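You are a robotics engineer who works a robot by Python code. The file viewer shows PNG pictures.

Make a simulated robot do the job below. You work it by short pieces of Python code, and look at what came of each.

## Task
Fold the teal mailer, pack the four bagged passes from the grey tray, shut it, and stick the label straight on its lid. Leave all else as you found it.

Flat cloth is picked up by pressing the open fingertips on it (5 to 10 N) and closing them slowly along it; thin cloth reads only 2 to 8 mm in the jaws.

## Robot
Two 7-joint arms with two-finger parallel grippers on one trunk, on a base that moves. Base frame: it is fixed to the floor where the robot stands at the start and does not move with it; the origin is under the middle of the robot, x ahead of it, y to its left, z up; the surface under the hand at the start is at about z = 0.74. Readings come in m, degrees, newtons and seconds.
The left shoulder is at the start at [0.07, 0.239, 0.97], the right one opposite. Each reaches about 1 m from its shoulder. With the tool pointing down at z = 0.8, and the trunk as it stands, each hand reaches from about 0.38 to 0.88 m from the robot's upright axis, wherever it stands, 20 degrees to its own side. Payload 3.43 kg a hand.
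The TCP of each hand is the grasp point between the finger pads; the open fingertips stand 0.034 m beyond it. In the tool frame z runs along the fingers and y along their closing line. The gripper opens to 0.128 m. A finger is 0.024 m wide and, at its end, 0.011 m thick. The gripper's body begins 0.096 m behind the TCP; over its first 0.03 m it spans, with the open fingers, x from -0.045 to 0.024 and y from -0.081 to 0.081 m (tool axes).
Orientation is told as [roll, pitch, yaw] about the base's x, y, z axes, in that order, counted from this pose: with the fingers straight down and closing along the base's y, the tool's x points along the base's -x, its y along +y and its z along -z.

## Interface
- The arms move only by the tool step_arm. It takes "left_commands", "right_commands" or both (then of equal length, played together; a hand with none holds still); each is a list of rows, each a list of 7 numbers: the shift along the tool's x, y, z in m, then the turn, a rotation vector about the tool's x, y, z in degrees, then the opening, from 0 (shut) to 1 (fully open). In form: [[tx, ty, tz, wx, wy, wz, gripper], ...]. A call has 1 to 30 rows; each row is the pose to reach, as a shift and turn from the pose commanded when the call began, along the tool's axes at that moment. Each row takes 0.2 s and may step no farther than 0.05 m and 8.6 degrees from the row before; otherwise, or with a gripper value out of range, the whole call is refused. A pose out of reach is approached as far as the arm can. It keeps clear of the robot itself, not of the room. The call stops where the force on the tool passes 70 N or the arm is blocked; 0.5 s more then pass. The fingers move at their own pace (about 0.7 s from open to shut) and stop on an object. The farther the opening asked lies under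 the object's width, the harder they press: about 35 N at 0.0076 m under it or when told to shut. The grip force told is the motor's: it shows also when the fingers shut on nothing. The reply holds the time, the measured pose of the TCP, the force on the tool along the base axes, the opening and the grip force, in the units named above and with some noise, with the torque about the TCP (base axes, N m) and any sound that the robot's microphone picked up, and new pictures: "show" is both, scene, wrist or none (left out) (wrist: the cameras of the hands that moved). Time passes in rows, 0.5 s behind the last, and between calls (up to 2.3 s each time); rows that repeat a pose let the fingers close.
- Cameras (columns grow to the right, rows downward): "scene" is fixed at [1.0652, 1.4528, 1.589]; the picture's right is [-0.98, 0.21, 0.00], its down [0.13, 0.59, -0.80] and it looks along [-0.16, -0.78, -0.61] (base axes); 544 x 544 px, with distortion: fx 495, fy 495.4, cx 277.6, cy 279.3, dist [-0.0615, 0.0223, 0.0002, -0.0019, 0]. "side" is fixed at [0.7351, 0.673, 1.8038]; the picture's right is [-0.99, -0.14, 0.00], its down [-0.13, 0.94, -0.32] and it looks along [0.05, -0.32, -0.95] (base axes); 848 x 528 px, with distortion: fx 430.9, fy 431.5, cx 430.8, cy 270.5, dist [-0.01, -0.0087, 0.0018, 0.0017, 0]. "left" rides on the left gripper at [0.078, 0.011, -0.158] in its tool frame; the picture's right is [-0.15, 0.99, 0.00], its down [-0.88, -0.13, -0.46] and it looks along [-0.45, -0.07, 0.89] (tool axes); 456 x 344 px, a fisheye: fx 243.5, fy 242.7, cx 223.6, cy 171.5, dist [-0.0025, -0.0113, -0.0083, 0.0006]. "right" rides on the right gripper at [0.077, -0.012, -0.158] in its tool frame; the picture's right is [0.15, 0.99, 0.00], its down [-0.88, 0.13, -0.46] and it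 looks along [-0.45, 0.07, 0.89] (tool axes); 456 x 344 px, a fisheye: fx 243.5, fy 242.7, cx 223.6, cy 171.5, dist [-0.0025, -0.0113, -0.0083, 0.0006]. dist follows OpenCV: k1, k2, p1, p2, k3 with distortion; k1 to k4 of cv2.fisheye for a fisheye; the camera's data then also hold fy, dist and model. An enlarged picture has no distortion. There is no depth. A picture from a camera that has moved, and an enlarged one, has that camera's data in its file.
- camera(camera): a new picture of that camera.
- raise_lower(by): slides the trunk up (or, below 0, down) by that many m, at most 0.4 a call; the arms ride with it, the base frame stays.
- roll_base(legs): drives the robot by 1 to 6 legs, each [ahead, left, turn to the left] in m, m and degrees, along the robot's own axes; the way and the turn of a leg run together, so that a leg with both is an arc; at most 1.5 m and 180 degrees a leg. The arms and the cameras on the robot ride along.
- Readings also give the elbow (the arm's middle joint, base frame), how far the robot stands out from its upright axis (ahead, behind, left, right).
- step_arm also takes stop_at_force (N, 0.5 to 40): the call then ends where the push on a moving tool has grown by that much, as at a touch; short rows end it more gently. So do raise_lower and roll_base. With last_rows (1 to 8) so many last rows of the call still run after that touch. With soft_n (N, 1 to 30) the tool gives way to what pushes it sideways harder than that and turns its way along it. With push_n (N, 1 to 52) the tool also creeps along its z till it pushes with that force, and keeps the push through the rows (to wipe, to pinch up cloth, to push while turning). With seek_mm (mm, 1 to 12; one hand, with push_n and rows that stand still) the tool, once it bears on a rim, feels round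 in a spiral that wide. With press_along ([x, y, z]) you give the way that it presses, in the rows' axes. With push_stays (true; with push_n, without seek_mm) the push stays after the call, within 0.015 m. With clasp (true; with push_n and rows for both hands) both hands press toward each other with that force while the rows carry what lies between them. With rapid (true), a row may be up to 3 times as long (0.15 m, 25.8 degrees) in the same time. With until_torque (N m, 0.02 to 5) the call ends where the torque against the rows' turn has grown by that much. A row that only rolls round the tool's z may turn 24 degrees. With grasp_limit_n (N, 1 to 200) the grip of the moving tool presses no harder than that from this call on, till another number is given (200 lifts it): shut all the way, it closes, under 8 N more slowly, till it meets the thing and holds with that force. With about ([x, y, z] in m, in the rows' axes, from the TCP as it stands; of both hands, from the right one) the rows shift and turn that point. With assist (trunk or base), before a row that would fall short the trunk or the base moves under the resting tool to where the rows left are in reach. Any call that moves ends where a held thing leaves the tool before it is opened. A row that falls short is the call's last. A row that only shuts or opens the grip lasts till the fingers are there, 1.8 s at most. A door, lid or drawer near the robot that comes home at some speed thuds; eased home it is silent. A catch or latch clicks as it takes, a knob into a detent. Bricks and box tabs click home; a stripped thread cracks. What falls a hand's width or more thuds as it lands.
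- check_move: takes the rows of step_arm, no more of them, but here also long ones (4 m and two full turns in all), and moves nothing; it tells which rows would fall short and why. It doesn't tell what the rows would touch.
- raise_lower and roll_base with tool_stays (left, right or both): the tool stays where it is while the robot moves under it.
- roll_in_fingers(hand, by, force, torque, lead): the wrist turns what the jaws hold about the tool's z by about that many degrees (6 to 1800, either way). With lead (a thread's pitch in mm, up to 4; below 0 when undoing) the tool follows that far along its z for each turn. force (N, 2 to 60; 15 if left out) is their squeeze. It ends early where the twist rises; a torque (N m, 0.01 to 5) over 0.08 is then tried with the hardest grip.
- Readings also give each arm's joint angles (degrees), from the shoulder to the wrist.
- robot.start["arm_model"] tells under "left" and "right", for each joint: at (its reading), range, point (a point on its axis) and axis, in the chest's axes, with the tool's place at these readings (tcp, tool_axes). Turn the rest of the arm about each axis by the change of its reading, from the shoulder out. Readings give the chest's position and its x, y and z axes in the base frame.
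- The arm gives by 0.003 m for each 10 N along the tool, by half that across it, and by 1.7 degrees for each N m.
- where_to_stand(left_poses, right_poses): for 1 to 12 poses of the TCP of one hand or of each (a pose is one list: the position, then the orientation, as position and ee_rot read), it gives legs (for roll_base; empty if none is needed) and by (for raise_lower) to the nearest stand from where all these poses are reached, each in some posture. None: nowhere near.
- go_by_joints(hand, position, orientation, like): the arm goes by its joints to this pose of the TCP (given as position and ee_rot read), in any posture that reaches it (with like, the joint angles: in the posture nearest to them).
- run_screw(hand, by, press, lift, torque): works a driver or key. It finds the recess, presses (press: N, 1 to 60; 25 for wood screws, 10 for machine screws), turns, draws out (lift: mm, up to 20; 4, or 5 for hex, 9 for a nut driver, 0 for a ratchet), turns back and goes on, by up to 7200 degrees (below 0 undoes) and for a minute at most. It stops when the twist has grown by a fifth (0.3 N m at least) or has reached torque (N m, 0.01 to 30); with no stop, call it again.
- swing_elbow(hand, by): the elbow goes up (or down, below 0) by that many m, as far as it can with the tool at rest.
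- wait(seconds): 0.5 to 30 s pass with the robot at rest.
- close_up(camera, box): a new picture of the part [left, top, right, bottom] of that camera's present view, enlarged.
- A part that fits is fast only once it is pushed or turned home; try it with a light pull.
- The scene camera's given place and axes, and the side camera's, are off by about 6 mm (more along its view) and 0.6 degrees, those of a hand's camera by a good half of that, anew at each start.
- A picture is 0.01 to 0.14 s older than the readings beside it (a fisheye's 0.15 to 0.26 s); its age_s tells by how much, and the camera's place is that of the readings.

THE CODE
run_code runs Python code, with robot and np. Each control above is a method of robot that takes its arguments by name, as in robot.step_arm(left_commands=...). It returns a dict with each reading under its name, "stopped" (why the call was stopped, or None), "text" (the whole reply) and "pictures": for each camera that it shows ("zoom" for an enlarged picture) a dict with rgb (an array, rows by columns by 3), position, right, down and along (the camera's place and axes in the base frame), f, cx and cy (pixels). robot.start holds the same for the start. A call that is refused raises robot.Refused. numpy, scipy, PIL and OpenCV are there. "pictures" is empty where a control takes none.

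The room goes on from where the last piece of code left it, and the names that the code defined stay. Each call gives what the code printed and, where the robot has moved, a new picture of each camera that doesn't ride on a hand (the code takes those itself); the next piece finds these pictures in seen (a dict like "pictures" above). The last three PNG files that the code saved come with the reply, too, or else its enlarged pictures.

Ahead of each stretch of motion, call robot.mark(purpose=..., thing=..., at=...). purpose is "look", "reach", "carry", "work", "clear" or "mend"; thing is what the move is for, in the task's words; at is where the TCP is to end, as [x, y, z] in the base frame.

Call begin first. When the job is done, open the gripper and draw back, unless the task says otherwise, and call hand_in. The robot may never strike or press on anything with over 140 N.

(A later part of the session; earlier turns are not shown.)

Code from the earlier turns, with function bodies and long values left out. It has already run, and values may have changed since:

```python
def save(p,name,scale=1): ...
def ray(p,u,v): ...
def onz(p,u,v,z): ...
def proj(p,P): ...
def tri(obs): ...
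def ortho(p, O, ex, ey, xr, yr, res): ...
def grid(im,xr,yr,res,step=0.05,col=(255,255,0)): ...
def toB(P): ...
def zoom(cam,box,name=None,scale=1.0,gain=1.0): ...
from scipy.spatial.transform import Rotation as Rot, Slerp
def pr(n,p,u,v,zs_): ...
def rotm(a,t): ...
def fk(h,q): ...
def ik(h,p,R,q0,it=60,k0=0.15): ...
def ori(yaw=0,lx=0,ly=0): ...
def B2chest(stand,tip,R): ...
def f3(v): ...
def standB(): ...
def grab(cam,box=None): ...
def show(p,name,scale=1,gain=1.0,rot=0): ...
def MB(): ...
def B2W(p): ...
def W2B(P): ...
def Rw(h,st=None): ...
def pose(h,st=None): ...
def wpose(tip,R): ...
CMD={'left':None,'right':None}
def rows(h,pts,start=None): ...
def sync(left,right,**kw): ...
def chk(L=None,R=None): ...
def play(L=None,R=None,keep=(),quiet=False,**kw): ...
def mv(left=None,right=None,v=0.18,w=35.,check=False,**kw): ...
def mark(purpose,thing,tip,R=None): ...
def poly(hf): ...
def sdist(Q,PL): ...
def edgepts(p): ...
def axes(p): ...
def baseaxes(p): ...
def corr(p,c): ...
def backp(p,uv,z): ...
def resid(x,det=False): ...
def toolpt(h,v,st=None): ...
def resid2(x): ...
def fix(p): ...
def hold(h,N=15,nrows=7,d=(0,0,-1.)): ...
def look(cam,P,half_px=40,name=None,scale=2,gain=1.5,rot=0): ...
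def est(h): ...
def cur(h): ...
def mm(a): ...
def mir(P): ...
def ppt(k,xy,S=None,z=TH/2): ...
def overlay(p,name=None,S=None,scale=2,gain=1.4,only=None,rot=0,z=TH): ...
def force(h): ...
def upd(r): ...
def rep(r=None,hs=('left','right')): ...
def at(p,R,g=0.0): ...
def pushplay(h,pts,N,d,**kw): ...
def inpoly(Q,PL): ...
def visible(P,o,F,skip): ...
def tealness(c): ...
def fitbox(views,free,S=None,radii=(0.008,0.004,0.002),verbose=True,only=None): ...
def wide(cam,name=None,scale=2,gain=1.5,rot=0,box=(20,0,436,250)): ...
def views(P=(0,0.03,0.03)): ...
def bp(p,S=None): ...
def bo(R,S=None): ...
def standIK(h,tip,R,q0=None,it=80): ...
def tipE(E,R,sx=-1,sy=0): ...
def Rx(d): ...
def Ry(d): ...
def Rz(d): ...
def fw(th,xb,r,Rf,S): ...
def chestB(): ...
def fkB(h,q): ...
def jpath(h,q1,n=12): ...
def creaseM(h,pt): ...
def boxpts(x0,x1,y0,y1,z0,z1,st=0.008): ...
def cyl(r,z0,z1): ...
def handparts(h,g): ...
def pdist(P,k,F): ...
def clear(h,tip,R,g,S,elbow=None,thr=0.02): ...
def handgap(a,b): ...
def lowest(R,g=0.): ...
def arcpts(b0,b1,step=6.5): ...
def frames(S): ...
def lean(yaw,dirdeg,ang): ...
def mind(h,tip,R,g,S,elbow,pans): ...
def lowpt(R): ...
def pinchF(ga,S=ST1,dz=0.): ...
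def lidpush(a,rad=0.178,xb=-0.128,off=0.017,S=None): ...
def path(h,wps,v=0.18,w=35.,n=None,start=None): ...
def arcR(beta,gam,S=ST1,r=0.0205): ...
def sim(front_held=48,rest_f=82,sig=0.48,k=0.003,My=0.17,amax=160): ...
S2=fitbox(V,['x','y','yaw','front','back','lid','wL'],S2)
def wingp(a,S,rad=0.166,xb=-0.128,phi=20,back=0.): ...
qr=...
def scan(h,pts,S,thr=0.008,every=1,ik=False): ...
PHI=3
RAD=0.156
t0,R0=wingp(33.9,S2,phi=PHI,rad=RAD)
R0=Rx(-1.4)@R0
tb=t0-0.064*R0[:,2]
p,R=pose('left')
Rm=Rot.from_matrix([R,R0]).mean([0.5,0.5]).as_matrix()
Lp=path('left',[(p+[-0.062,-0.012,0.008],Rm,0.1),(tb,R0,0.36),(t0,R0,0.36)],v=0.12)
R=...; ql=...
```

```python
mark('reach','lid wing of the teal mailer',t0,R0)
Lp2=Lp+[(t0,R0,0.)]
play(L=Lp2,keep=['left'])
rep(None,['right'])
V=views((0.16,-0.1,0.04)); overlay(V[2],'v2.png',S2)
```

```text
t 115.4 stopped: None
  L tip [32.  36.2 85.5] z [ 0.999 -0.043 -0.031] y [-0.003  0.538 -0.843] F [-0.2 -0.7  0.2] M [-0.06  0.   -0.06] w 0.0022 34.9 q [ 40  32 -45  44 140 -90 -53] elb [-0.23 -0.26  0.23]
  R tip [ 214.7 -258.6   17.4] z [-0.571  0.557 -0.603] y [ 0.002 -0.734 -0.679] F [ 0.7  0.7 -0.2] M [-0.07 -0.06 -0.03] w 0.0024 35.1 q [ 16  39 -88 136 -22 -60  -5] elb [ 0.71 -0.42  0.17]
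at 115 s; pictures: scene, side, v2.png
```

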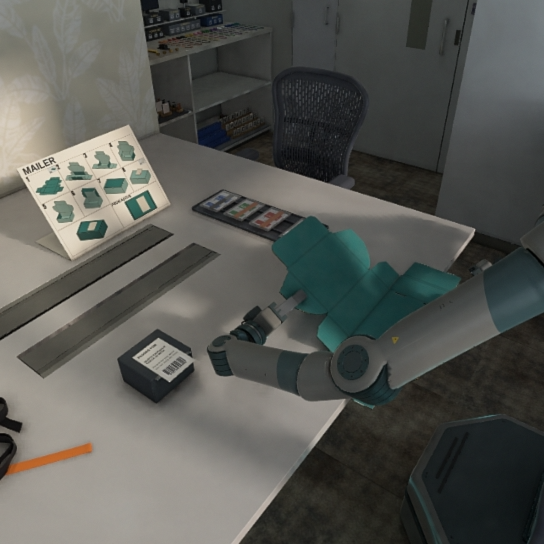

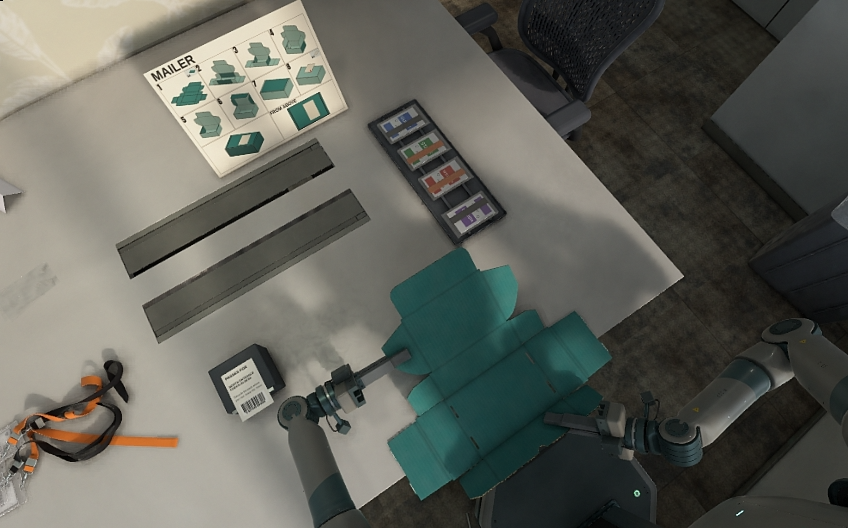

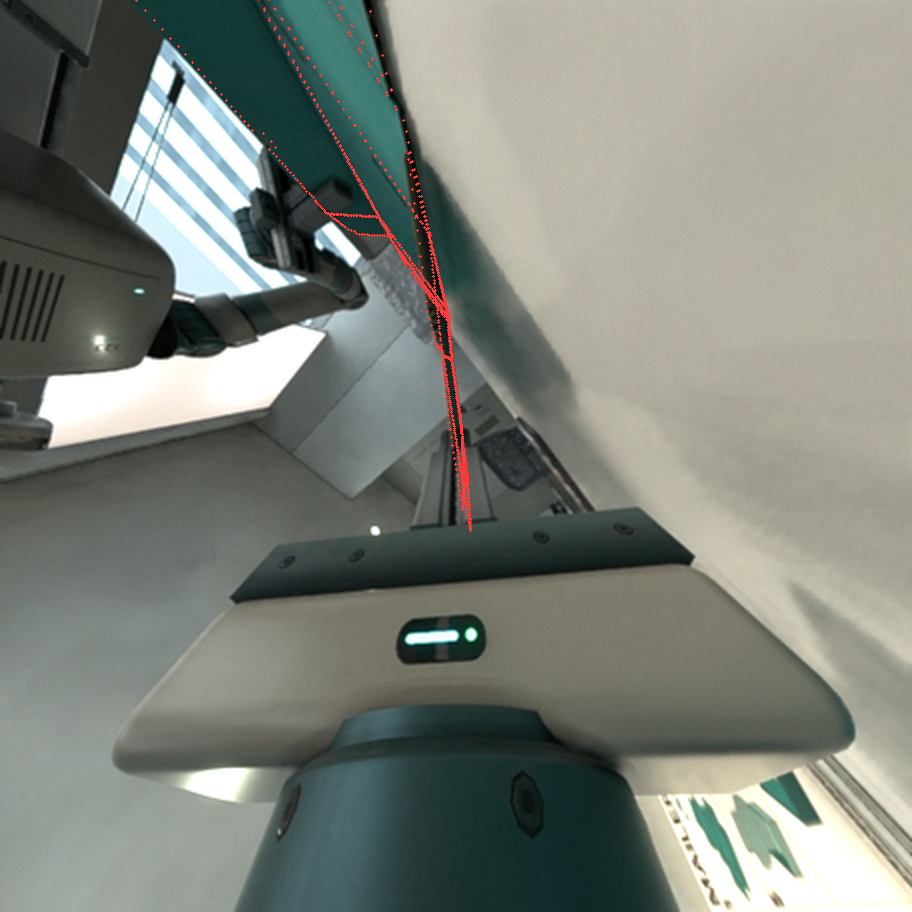

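```python
CMD['left']=None
pL,RL=pose('left'); Hb=bp((0,0.076,0.0015),S2)
def Lrot(d): 
    A=Rx(d); return Hb+A@(pL-Hb)+[0,0,0.0008*min(1,d/40)],A@RL
Lr=[];Rr=[]
n=10
for i in range(1,n+1):
    s=i/n; be=0.5+41.5*s; fr=46.5-3*s
    Lr.append((*Lrot(56*s),0.)); Rr.append((*arcR(be,fr+be-90),0.))
mark('work','back wall of the teal mailer',*Lrot(56))
r=play(Lr,Rr,keep=['left','right'])
if not r['stopped']:
    Rr=[(*arcR(be,43.5+be-90),0.) for be in np.arange(44,55,2.)]
    r=play(R=Rr,keep=['right'],stop_at_force=4); rep(None,['left'])
    p,R=pose('right'); print('dist',p)
V=views((0.16,-0.1,0.08))
S=dict(S2); S.update(back=140,beta=50,front=44,lid=-3)
S3=fitbox(V,['x','y','z','front','back','lid','beta'],S,radii=(0.015,0.008,0.004,0.002))
overlay(V[0],'v0.png',S3,scale=1.3); overlay(V[3],'v3.png',S3); overlay(V[2],'v2.png',S3)
```

```text
t 118.0 stopped: None
  L tip [ 30.3 -88.2 157. ] z [ 0.999  0.013 -0.053] y [-0.014  1.    -0.011] F [-2.1  2.4  4.6] M [0.2  0.08 0.17] w 0.0022 35.0 q [ 14  47 -26  91 137 -70 -94] elb [-0.32 -0.42  0.22]
  R tip [ 213.8 -204.5  122.4] z [-0.57   0.052 -0.82 ] y [ 0.013 -0.997 -0.072] F [ 3.4 -3.8  1.5] M [-0.29 -0.07  0.44] w 0.0024 35.0 q [ 48  38 -74 137  55 -70  -2] elb [ 0.7  -0.25  0.27]
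t 120.2 stopped: None
  R tip [ 213.2 -177.8  144.3] z [-0.563 -0.129 -0.816] y [ 0.023 -0.99   0.141] F [ 1.9 -4.6 -1.3] M [-0.25 -0.31  0.6 ] w 0.0024 35.3 q [ 54  37 -70 127  77 -70  -7] elb [ 0.69 -0.22  0.3 ]
  L tip [ 30.4 -87.3 156.6] z [ 0.998  0.021 -0.052] y [-0.021  1.    -0.005] F [-1.5  5.1  3.2] M [0.34 0.07 0.3 ] w 0.0022 35.0 q [ 14  47 -26  92 137 -70 -94] elb [-0.32 -0.42  0.22]
dist [ 0.2132 -0.1778  0.1443]
fit {'x': '160.0(0.1)', 'y': '-172.4(0.2)', 'z': '-0.4(0.3)', 'front': '47.6(0.4)', 'back': '142.4(0.2)', 'lid': '-1.5(0.4)', 'beta': '53.7(0.1)'} n 894 med 1.31
at 120 s; pictures: scene, side, v0.png, v3.png, v2.png
```

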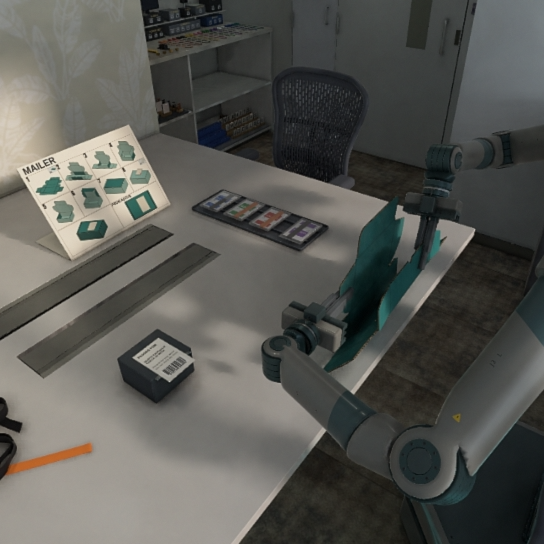

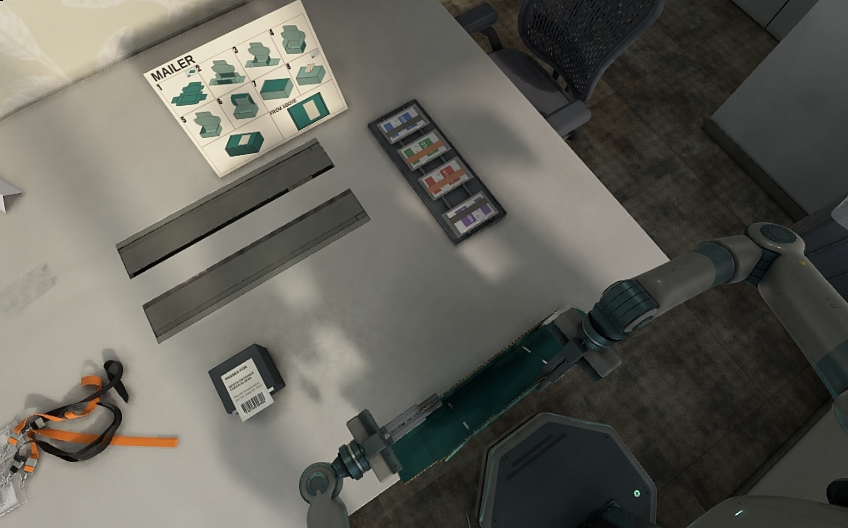

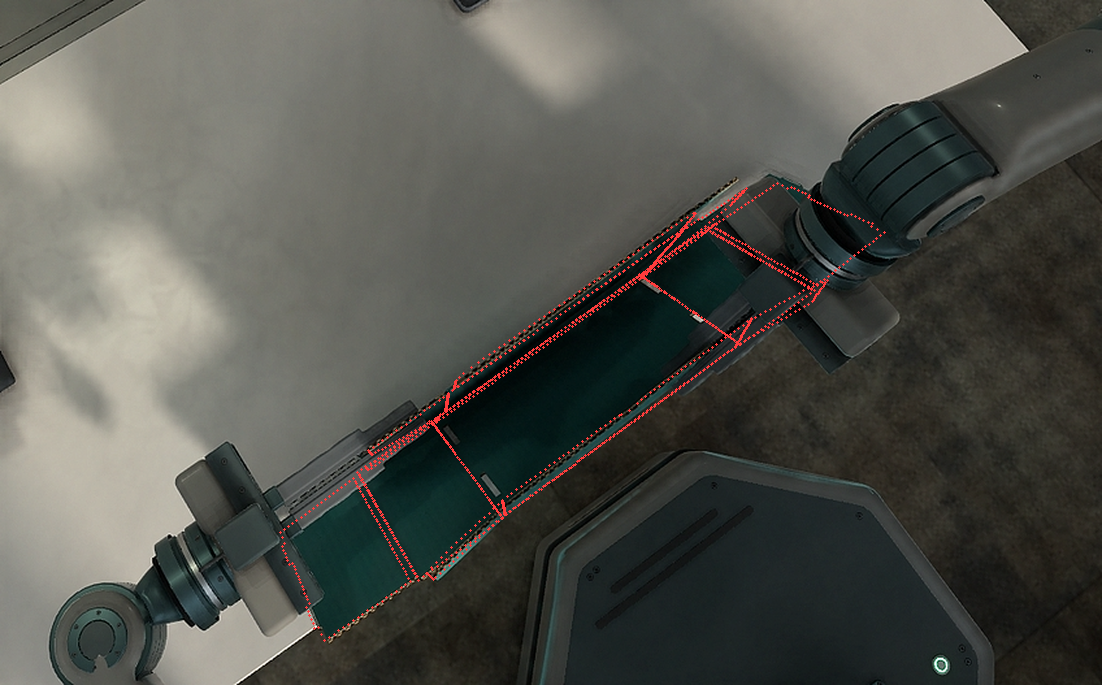

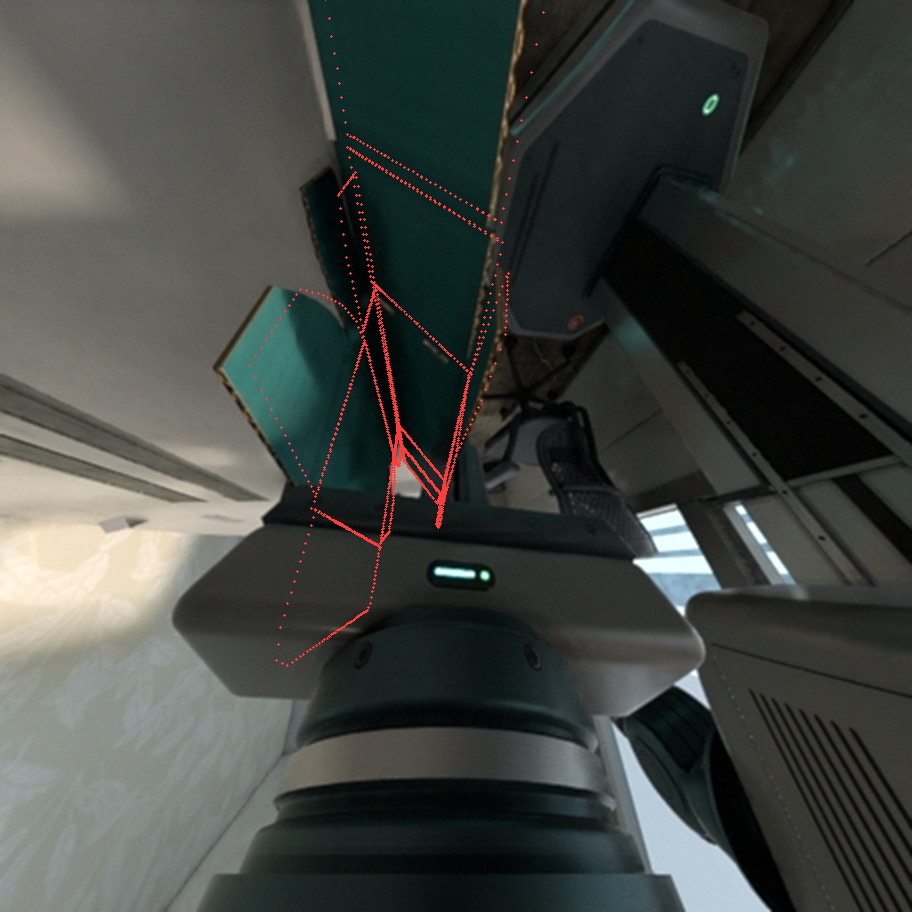

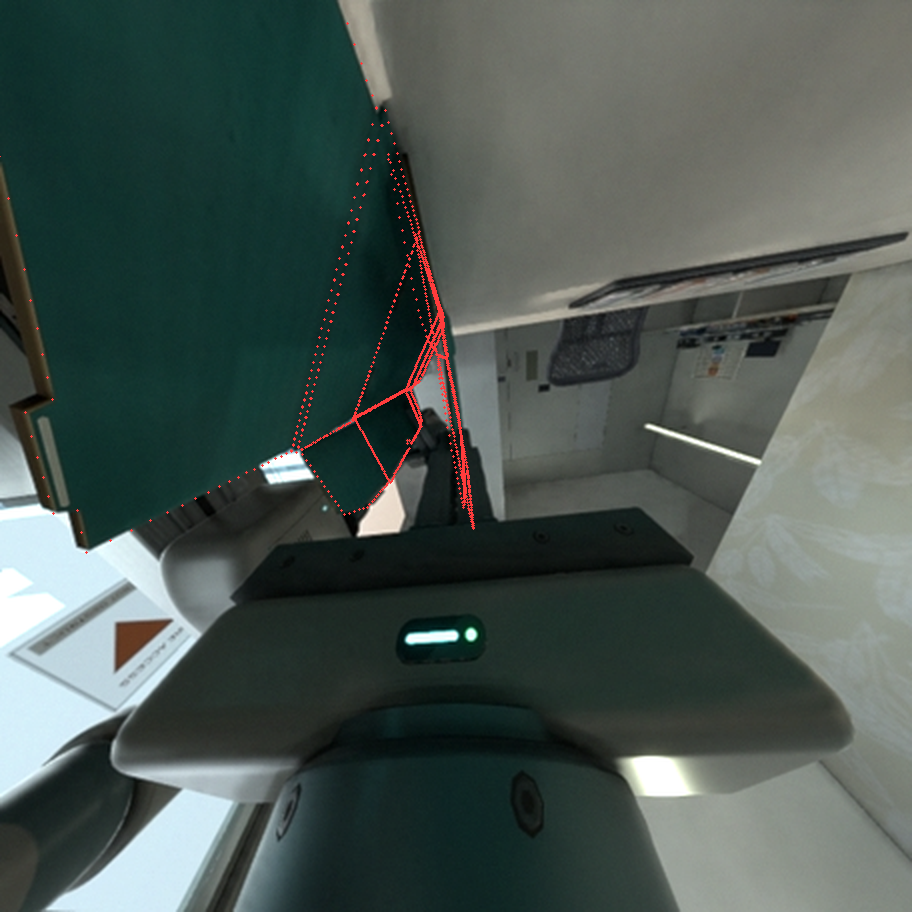

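```python
def support(R,m,g=0.):
    "how far the fingertip's corners stand out against m"
    w=0.064*g+0.011
    return max(-(R@np.array([sx*.012,sy*w,0]))@m for sx in(-1,1) for sy in(-1,1))
def earpush(k,th,S,R,r=0.047,zt=0.020,gap=0.,**kw):
    S=dict(S); S.update(kw); S[k]=th; Re,te=frames(S)[k]
    sx=-1 if k[2]=='L' else 1; sy=1 if k[1]=='b' else -1
    m=-Re[:,2]; P=Re@np.array([sx*(0.114+r),sy*(0.076+zt+0.004),0])+te
    return P+m*(support(R,m)+gap)
REL=ori(0,-50,0)
S4=dict(S2); S4.update(front=90,back=81,lid=0,efL=-4,wL=0,y=-0.168)
bk=lambda th:np.interp(th,[0,20,60,90,120,150],[81,94,92,85,79,75])
for th in (0,20,45,70,90,110,130,148):
    p=earpush('ebL',th,S4,REL,back=bk(th)); S=dict(S4); S.update(ebL=th,back=bk(th)); q,e,er,el=standIK('left',p,REL,np.array([30,45,-50,80,130,-60,0.]))
    print(th,((p-bp((0,0,0),S4))*1000).round(),q,e,el,clear('left',p,REL,0,S,el,0.012))
S4['ebL']=80
for th in (-4,20,45,70,90,110,130,144):
    p=earpush('efL',th,S4,REL); S=dict(S4); S.update(efL=th); q,e,er,el=standIK('left',p,REL,q)
    print(th,((p-bp((0,0,0),S4))*1000).round(),q,e,el,clear('left',p,REL,0,S,el,0.012),handgap((p,REL,0),(*arcR(0.3,0),0.02)))
```

```text
0 [-161.   94.   23.] [ 30.  54. -52.  93. 109. -59.  11.] 0.0 [-0.35 -0.37  0.28] ['finger-ebL -1']
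20 [-163.   71.   25.] [ 28.  57. -52.  97. 109. -57.  11.] 0.0 [-0.36 -0.38  0.29] ['finger-ebL 0']
45 [-158.   51.   24.] [ 26.  58. -53. 100. 108. -54.  13.] 0.0 [-0.37 -0.39  0.3 ] ['finger-ebL 0']
70 [-142.   36.   26.] [ 26.  59. -55. 104. 106. -51.  16.] 0.0 [-0.37 -0.4   0.3 ] ['finger-ebL 0']
90 [-123.   31.   30.] [ 27.  58. -57. 107. 104. -49.  19.] 0.0 [-0.37 -0.39  0.3 ] ['finger-ebL 0']
110 [-109.   32.   33.] [ 29.  58. -58. 108. 102. -48.  22.] 0.0 [-0.36 -0.39  0.3 ] ['finger-ebL 0']
130 [-94.  37.  34.] [ 31.  56. -60. 108. 100. -48.  24.] 0.0 [-0.36 -0.38  0.29] ['finger-ebL 0']
148 [-81.  47.  34.] [ 32.  54. -61. 107.  99. -48.  26.] 0.0 [-0.35 -0.36  0.29] ['finger-ebL 0']
-4 [-160.  -94.   26.] [ 12.  72. -56. 120. 105. -37.  12.] 0.0 [-0.42 -0.47  0.36] ['finger-efL -1'] 195
20 [-163.  -75.   26.] [ 11.  70. -52. 118. 106. -41.  12.] 0.0 [-0.41 -0.47  0.35] ['finger-efL 0'] 199
45 [-158.  -54.   26.] [ 11.  67. -48. 116. 104. -44.  15.] 0.0 [-0.4  -0.46  0.33] ['finger-efL 0'] 194
70 [-141.  -37.   26.] [ 12.  63. -46. 115. 101. -48.  18.] 0.0 [-0.39 -0.45  0.3 ] ['finger-efL 0'] 178
90 [-123.  -29.   26.] [ 13.  60. -46. 115.  97. -49.  22.] 0.0 [-0.38 -0.45  0.29] ['finger-efL 0'] 159
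110 [-109.  -28.   26.] [ 13.  59. -46. 115.  94. -50.  25.] 0.0 [-0.37 -0.44  0.28] ['finger-efL 0'] 146
130 [-95. -31.  26.] [ 13.  57. -46. 117.  91. -50.  28.] 0.0 [-0.36 -0.44  0.27] ['finger-efL 0'] 132
144 [-85. -36.  26.] [ 13.  56. -46. 118.  89. -50.  30.] 0.0 [-0.36 -0.44  0.26] ['finger-efL 0'] 121
at 120 s; pictures: none, as the robot has not moved
```

```python
n=8; Rr=[]
for i in range(1,n+1):
    s=i/n; be=54-53.7*s; Rr.append((*arcR(be,7.5*(1-s)),0.))
mark('work','front wall of the teal mailer',*arcR(0.3,0))
Lr=[(*Lrot(56-7*max(0,(i/n-0.5)*2)),0.) for i in range(1,n+1)]
r=play(Lr,Rr,keep=['left','right'])
p,R=CMD['left']; 
p1,R1=Lrot(46)
pe=earpush('ebL',0,S4,REL,zt=0.016,gap=0.014,back=80)
Rm=Slerp([0,1],Rot.from_matrix([R1,REL]))
Lp=path('left',[(p1,R1,0.45),(p1-0.03*R1[:,2],R1,0.45),(p1+[-0.075,0,-0.01],Rm(0.2).as_matrix(),0.4),(pe+[-0.04,0.012,0.035],Rm(0.8).as_matrix(),0.),(pe,REL,0.)],v=0.16,w=41)
S=dict(S4); S.update(ebL=0,back=80); scan('left',Lp,S,thr=0.012,ik=True); r=chk(Lp)
```

```text
t 122.7 stopped: None
  L tip [ 30.  -72.6 155.3] z [ 0.999 -0.002 -0.051] y [-0.005  0.991 -0.131] F [-0.7  0.4  2.7] M [0.07 0.2  0.01] w 0.0022 35.1 q [ 18  46 -29  88 137 -72 -87] elb [-0.32 -0.4   0.22]
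  R tip [ 214.9 -240.7   22.8] z [-0.568  0.    -0.823] y [ 0.006 -1.    -0.004] F [-0.3  0.1 -0.3] M [ 0.05 -0.22  0.14] w 0.0024 35.2 q [ 37  38 -79 130  47 -62  -6] elb [ 0.7  -0.3   0.23]
0 [ 32. -67. 154.] 0.28 [ 15  37 -16  85 126 -81 -78] 0.0 [-0.27 -0.4   0.18] []
1 [ 19. -64. 154.] 0.45 [ 15  35 -11  83 123 -86 -75] 0.0 [-0.26 -0.4   0.18] []
2 [ -8. -63. 152.] 0.44 [ 14  36  -8  82 123 -88 -72] 0.0 [-0.27 -0.4   0.18] []
3 [-30. -64. 147.] 0.41 [ 13  39  -7  83 122 -87 -64] 0.0 [-0.28 -0.41  0.19] []
4 [-43. -63. 138.] 0.38 [ 12  41  -7  84 120 -85 -57] 0.0 [-0.29 -0.42  0.2 ] []
5 [-42. -60. 123.] 0.31 [ 12  41  -8  85 117 -82 -49] 0.0 [-0.3  -0.42  0.2 ] []
6 [-42. -58. 108.] 0.25 [ 12  42 -10  86 114 -80 -41] 0.0 [-0.3  -0.43  0.2 ] []
7 [-41. -56.  94.] 0.18 [ 12  43 -12  87 112 -78 -33] 0.0 [-0.31 -0.42  0.21] []
8 [-41. -53.  79.] 0.12 [ 14  44 -15  88 109 -76 -25] 0.0 [-0.31 -0.42  0.21] []
9 [-40. -51.  64.] 0.06 [ 15  45 -19  87 107 -75 -16] 0.0 [-0.32 -0.41  0.22] []
10 [-38. -49.  50.] 0.0 [ 18  46 -23  87 104 -74  -8] 0.0 [-0.32 -0.4   0.23] []
11 [-19. -55.  33.] 0.0 [ 20  46 -28  89 101 -72   2] 0.0 [-0.32 -0.39  0.23] []
12 [ -0. -61.  16.] 0.0 [ 22  46 -34  90  98 -71  12] 0.0 [-0.31 -0.38  0.23] ['finger-ebL 7', 'finger-table 8']
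check: every row is in reach
at 123 s; pictures: scene, side
```

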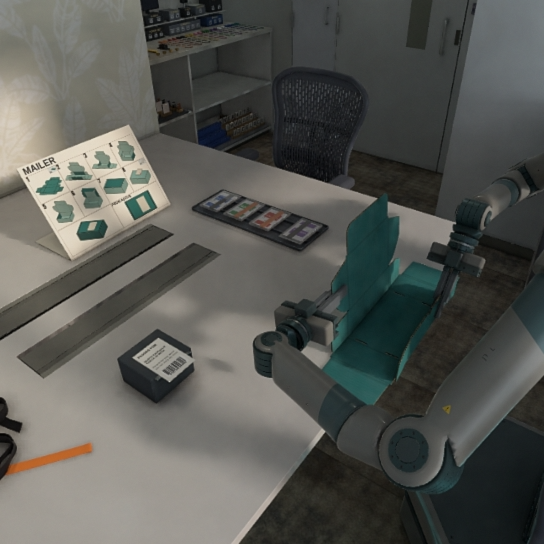

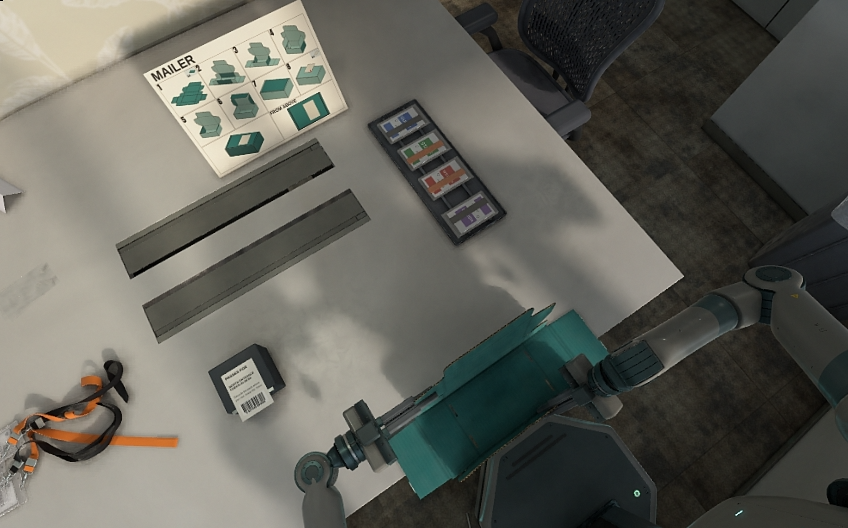

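```python
pe2=pe+[0,0.002,0.004]
Lp=path('left',[(p1,R1,0.45),(p1-0.03*R1[:,2],R1,0.45),(p1+[-0.075,0,-0.01],Rm(0.2).as_matrix(),0.4),(pe2+[-0.04,0.012,0.033],Rm(0.8).as_matrix(),0.),(pe2,REL,0.)],v=0.16,w=41)
mark('reach','back left ear of the teal mailer',pe2,REL)
play(L=Lp,keep=['left']); rep(None,['right'])
V=views((0.16,-0.12,0.08))
S=dict(S4); S.update(ebL=0,back=80)
S5=fitbox(V,['x','y','yaw','front','back','lid','ebL','efL','wR','wL','ebR','efR'],S,radii=(0.012,0.008,0.004,0.002))
overlay(V[0],'v0.png',S5,scale=1.3); overlay(V[1],'v1.png',S5); overlay(V[2],'v2.png',S5)
```

```text
t 125.9 stopped: None
  L tip [-15.1 -45.5  31.5] z [ 0.77   0.035 -0.637] y [-0.638 -0.004 -0.77 ] F [-30.8  18.9  22.6] M [ 0.15 -0.18  0.43] w 0.0 27.1 q [ 37  56 -59  90 114 -55   8] elb [-0.36 -0.35  0.31]
  R tip [ 221.7 -247.7   22.6] z [-0.563 -0.018 -0.827] y [-0.013 -0.999  0.03 ] F [ 22.  -17.3   7.6] M [-0.74 -0.02 -0.48] w 0.0029 34.9 q [ 37  40 -78 131  49 -62  -6] elb [ 0.71 -0.3   0.23]
fit {'x': '164.7(0.2)', 'y': '-170.8(0.1)', 'yaw': '-1.5(0.0)', 'front': '92.8(0.2)', 'back': '65.9(0.5)', 'lid': '20.9(0.8)', 'ebL': '-6.6(0.5)', 'efL': '-6.6(0.3)', 'wR': '169.5(1.6)', 'wL': '0.7(1.2)', 'ebR': '-2.4(0.6)', 'efR': '-9.8(0.3)'} n 1054 med 1.42
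at 126 s; pictures: scene, side, v0.png, v1.png, v2.png
```

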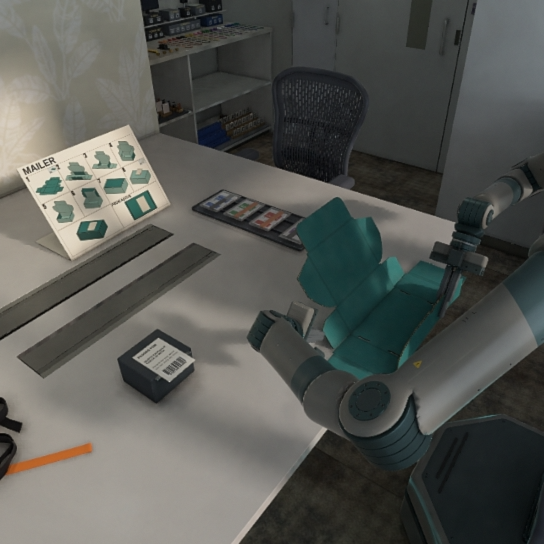

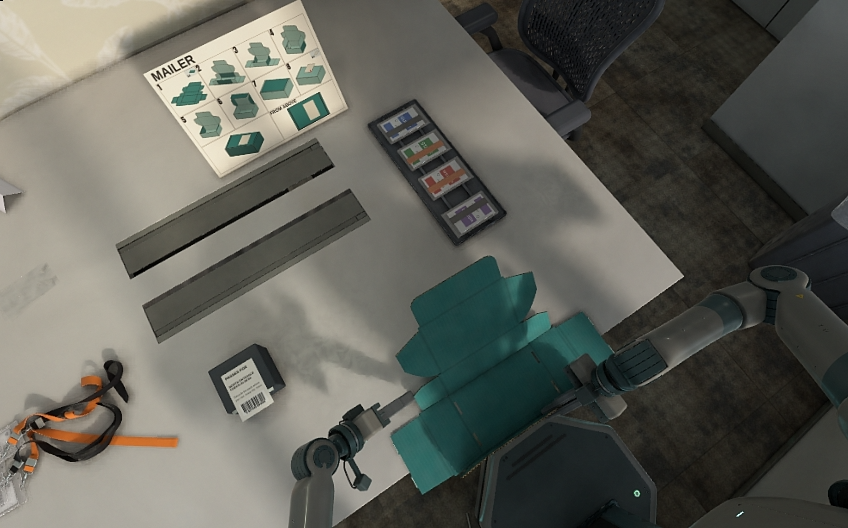

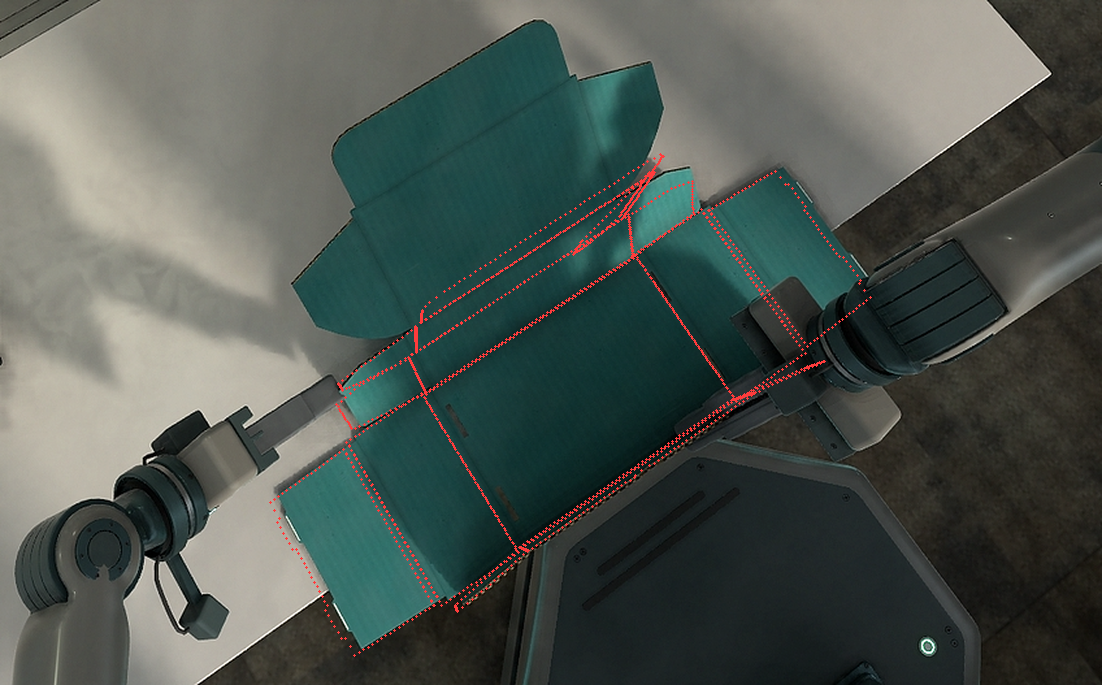

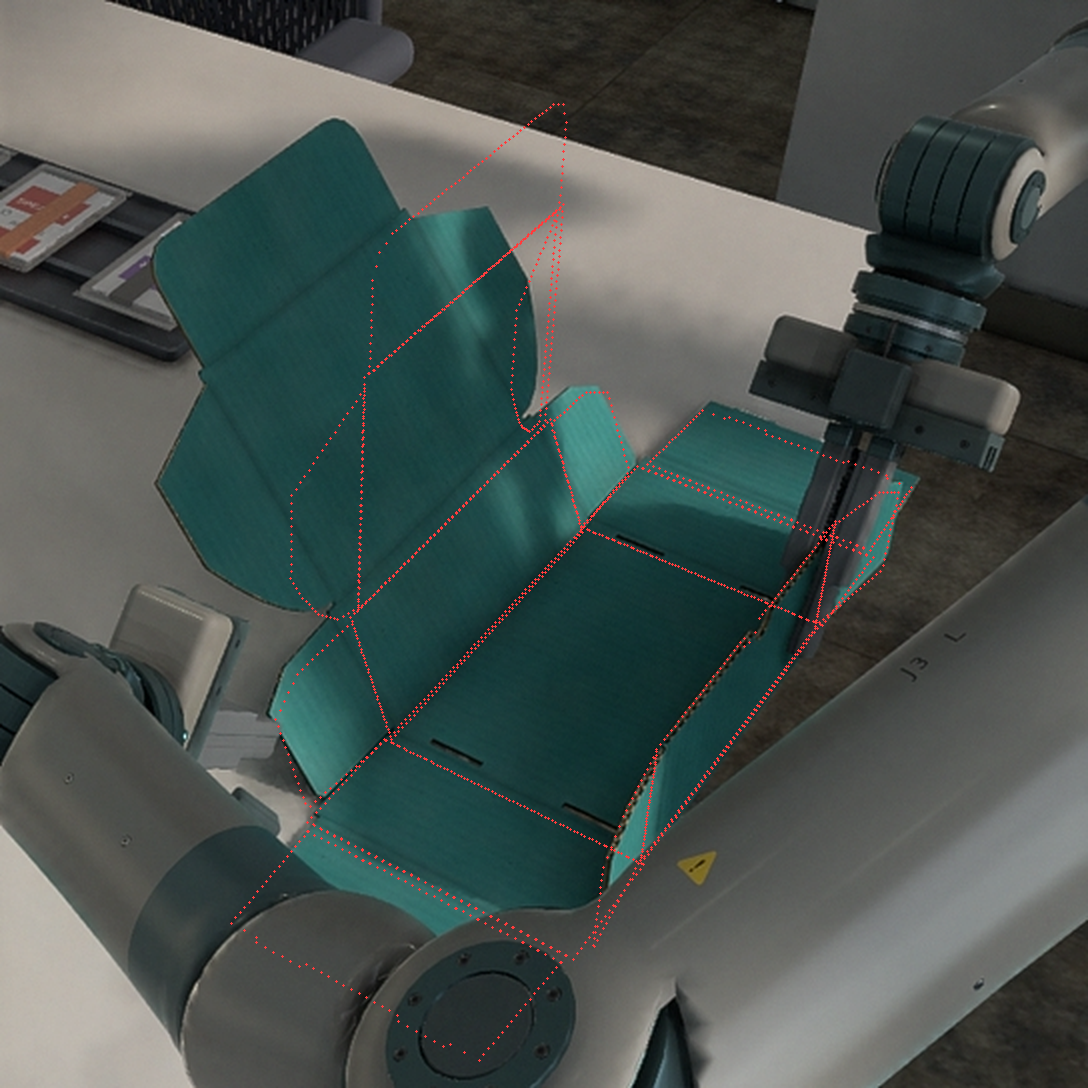

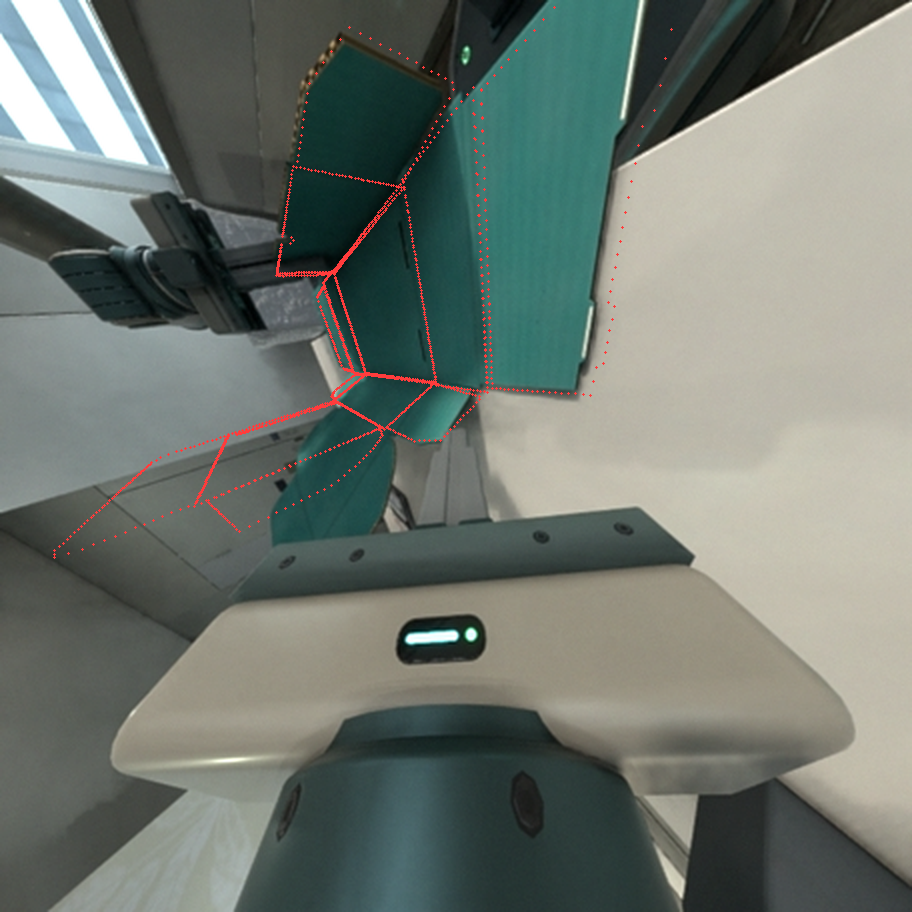

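```python
pb=np.array([-0.040,-0.034,0.038])
mark('mend','back left ear of the teal mailer',pb,REL)
play(L=path('left',[(pb,REL,0.)],v=0.08),keep=['left']); rep(None,['right'])
V=views((0.16,-0.12,0.08))
S=dict(S4); S.update(ebL=0,back=62,lid=0)
S5=fitbox(V,['x','y','yaw','front','back','lid','ebL','efL','wR','wL','ebR','efR','tuck'],S,radii=(0.012,0.008,0.004,0.002))
overlay(V[0],'v0.png',S5,scale=1.3); overlay(V[1],'v1.png',S5); overlay(V[2],'v2.png',S5)
```

```text
t 127.2 stopped: None
  L tip [-40.5 -33.9  36.6] z [ 0.767 -0.    -0.641] y [-0.641  0.    -0.767] F [ 0.5 -0.2 -0.6] M [ 0.01  0.03 -0.02] w 0.0 27.3 q [ 38  56 -58  85 116 -62   4] elb [-0.36 -0.34  0.31]
  R tip [ 214.9 -240.5   22.5] z [-0.571  0.002 -0.821] y [-0.001 -1.    -0.001] F [0.7 0.  0.1] M [ 0.02 -0.22 -0.09] w 0.0024 35.0 q [ 37  39 -79 130  47 -62  -6] elb [ 0.7  -0.3   0.23]
fit {'x': '162.0(0.1)', 'y': '-163.1(0.1)', 'yaw': '-0.0(0.0)', 'front': '89.0(0.1)', 'back': '50.3(0.3)', 'lid': '22.9(0.5)', 'ebL': '-1.0(0.3)', 'efL': '-6.2(0.2)', 'wR': '24.7(1.8)', 'wL': '-11.9(1.0)', 'ebR': '1.5(0.4)', 'efR': '-8.1(0.3)', 'tuck': '-7.4(1.2)'} n 1297 med 1.07
at 127 s; pictures: scene, side, v0.png, v1.png, v2.png
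```

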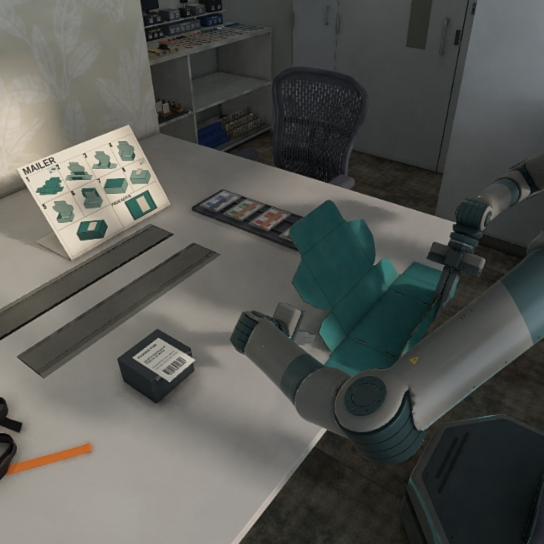

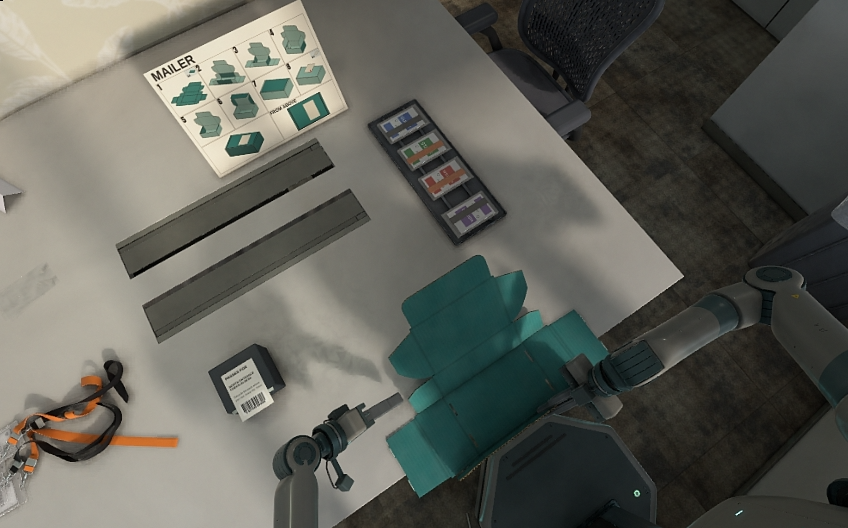

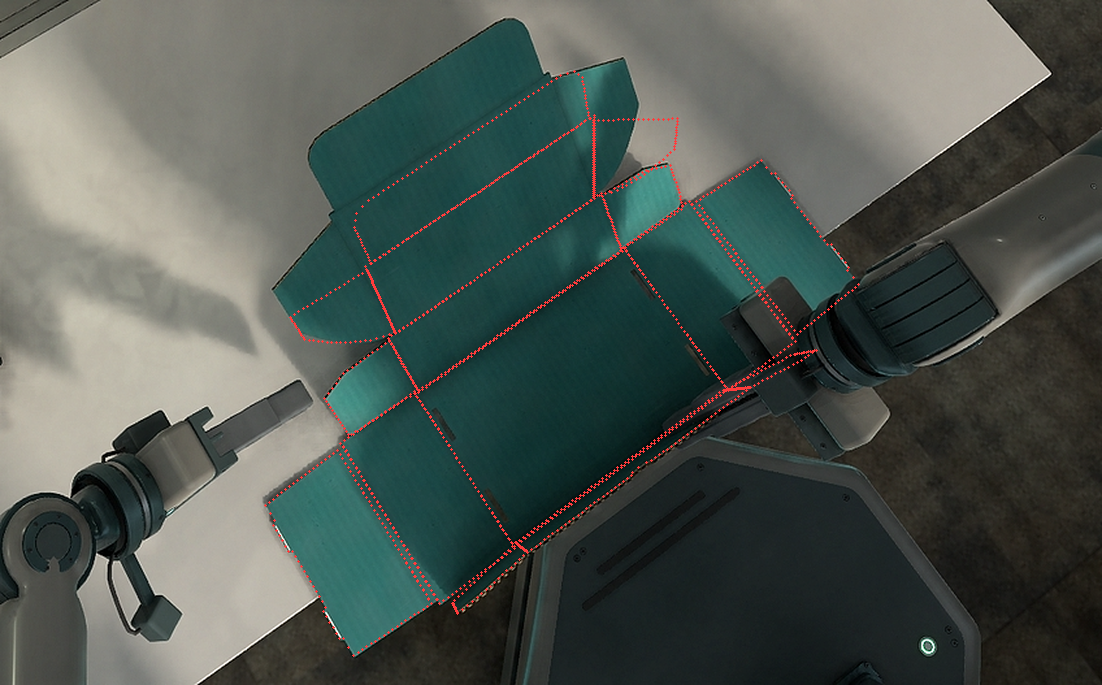

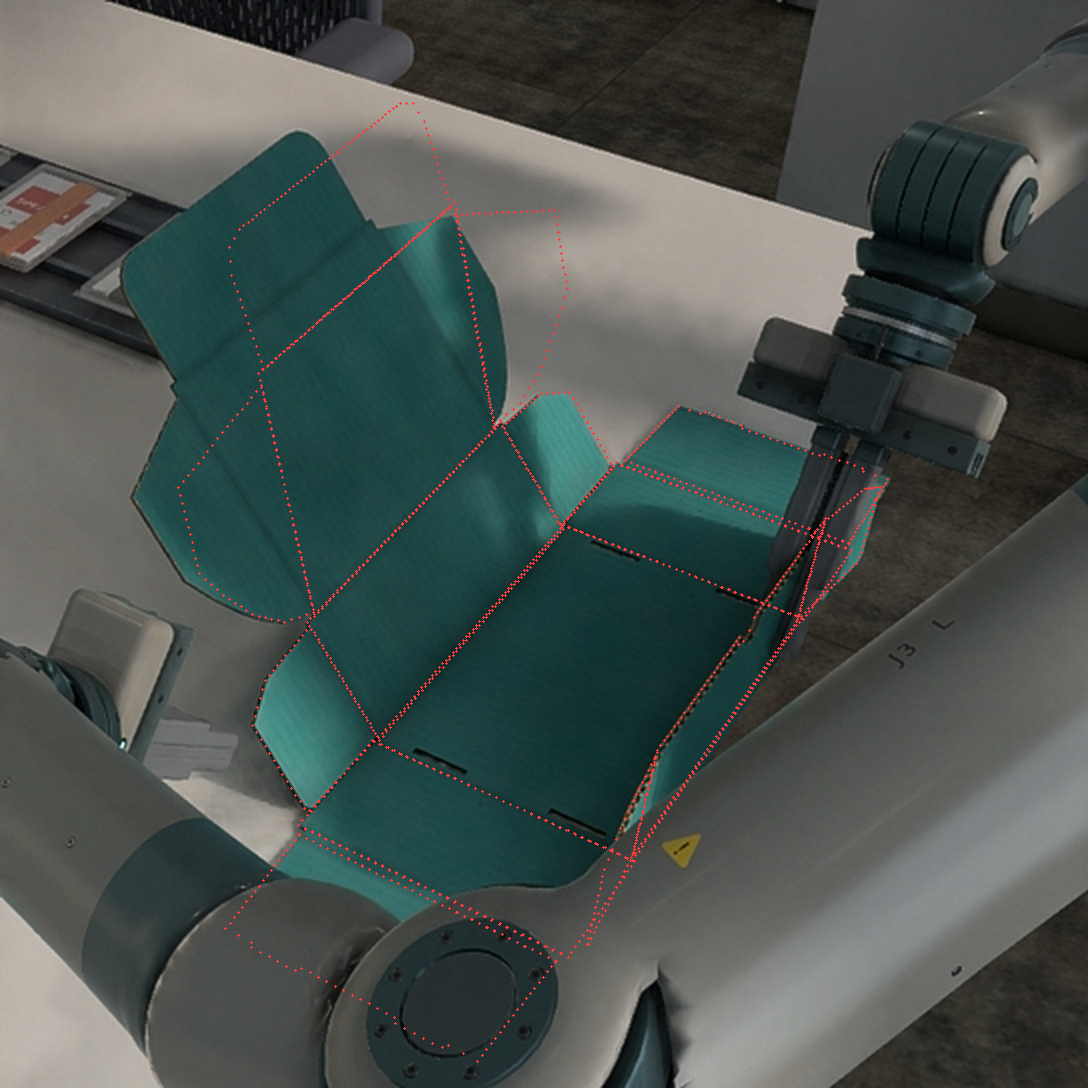

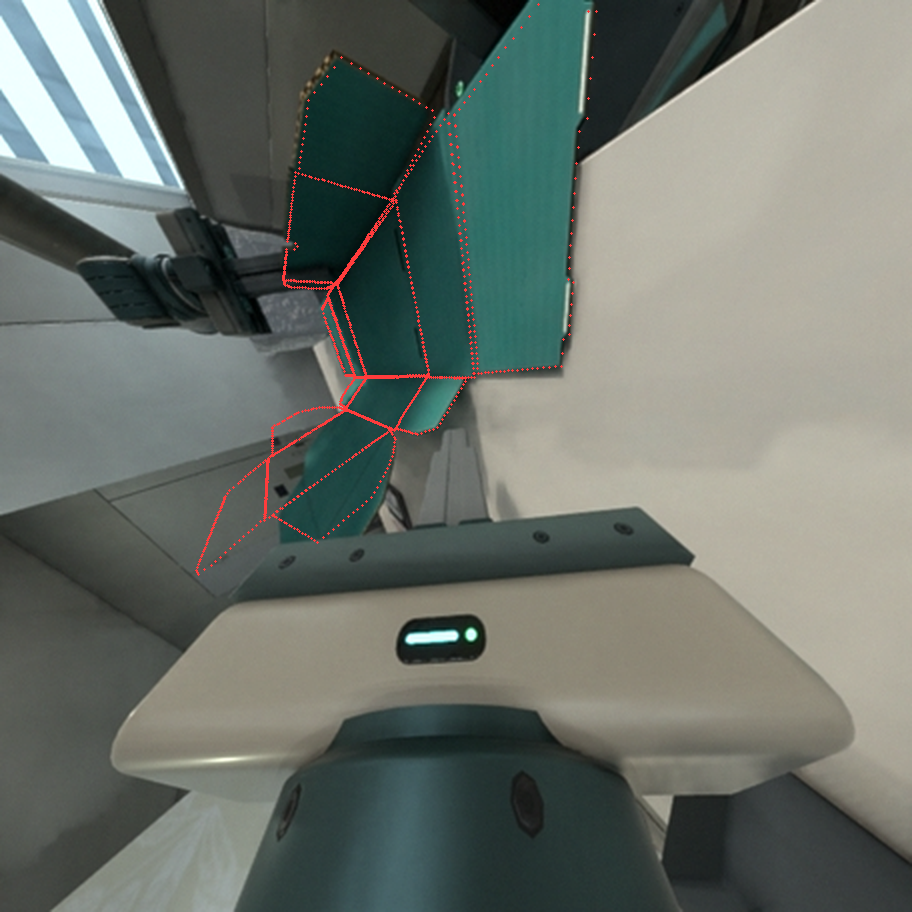

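```python
S=dict(S5); S.update(lid=-2,wR=0,wL=0,tuck=0,back=52)
S5=fitbox(V,['x','y','yaw','front','back','lid','ebL','efL','wR','wL','ebR','efR','tuck'],S,radii=(0.008,0.004,0.002))
overlay(V[0],'v0.png',S5,scale=1.3)
a0=S5['back']
tL,RLb=wingp(a0,S5,rad=0.038,xb=-0.094,phi=35)
p,R=cur('left')
tb=tL-0.118*RLb[:,2]
Lp=path('left',[(tb,RLb,0.2),(tL-0.03*RLb[:,2],RLb,0.16),(tL,RLb,0.12)],v=0.14,w=41)
scan('left',Lp,S5,thr=0.012,ik=True); r=chk(Lp)
for a in (70,90):
    t,R=wingp(a,S5,rad=0.038,xb=-0.094,phi=35); print(standIK('left',t,R))
```

```text
fit {'x': '162.0(0.1)', 'y': '-163.0(0.1)', 'yaw': '-0.0(0.0)', 'front': '88.9(0.1)', 'back': '50.8(0.3)', 'lid': '-1.0(0.4)', 'ebL': '-1.2(0.3)', 'efL': '-6.3(0.2)', 'wR': '2.2(0.4)', 'wL': '1.1(0.4)', 'ebR': '1.0(0.4)', 'efR': '-8.1(0.2)', 'tuck': '1.2(0.5)'} n 1650 med 0.89
0 [-39. -32.  44.] 0.03 [ 35  51 -48  80 114 -70  -4] 0.0 [-0.34 -0.34  0.29] ['finger-ebL 9']
1 [-37. -30.  50.] 0.05 [ 33  48 -43  77 113 -77 -12] 0.0 [-0.32 -0.34  0.27] []
2 [-36. -29.  56.] 0.08 [ 34  46 -40  73 113 -82 -21] 0.0 [-0.31 -0.33  0.26] []
3 [-34. -27.  61.] 0.1 [ 36  44 -41  69 114 -86 -30] 0.0 [-0.3  -0.31  0.26] []
4 [-33. -25.  67.] 0.13 [ 39  42 -43  65 116 -90 -39] 0.0 [-0.29 -0.3   0.27] []
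5 [-31. -23.  73.] 0.16 [ 42  41 -46  61 118 -93 -48] 0.0 [-0.28 -0.28  0.27] []
6 [-30. -21.  79.] 0.18 [ 45  40 -50  57 119 -96 -57] 0.0 [-0.27 -0.26  0.28] []
7 [-23. -23.  80.] 0.2 [ 47  39 -53  55 120 -98 -63] 0.0 [-0.27 -0.25  0.29] []
8 [ -0. -33.  68.] 0.18 [ 45  38 -53  59 120 -95 -61] 0.0 [-0.26 -0.26  0.28] ['finger-ebL 11']
9 [ 23. -43.  56.] 0.17 [ 43  38 -52  62 119 -92 -60] 0.0 [-0.26 -0.27  0.26] ['finger-ebL 8']
10 [ 45. -53.  43.] 0.16 [ 41  37 -51  65 117 -90 -58] 0.0 [-0.25 -0.27  0.25] ['finger-back 9', 'finger-ebL 8', 'finger-wL 11']
11 [ 68. -63.  31.] 0.12 [ 39  35 -51  67 116 -87 -57] 0.0 [-0.25 -0.28  0.24] ['finger-back 6', 'finger-ebL 5', 'finger-wL 9', 'body-wL 2']
check: every row is in reach
(array([ 33.,  43., -48.,  84., 110., -73., -64.]), np.float64(0.0), np.float64(0.0), array([-0.29, -0.32,  0.24]))
(array([ 25.,  49., -46.,  98., 104., -58., -73.]), np.float64(0.0), np.float64(0.0), array([-0.32, -0.37,  0.25]))
at 127 s; pictures: scene, side, v0.png
```

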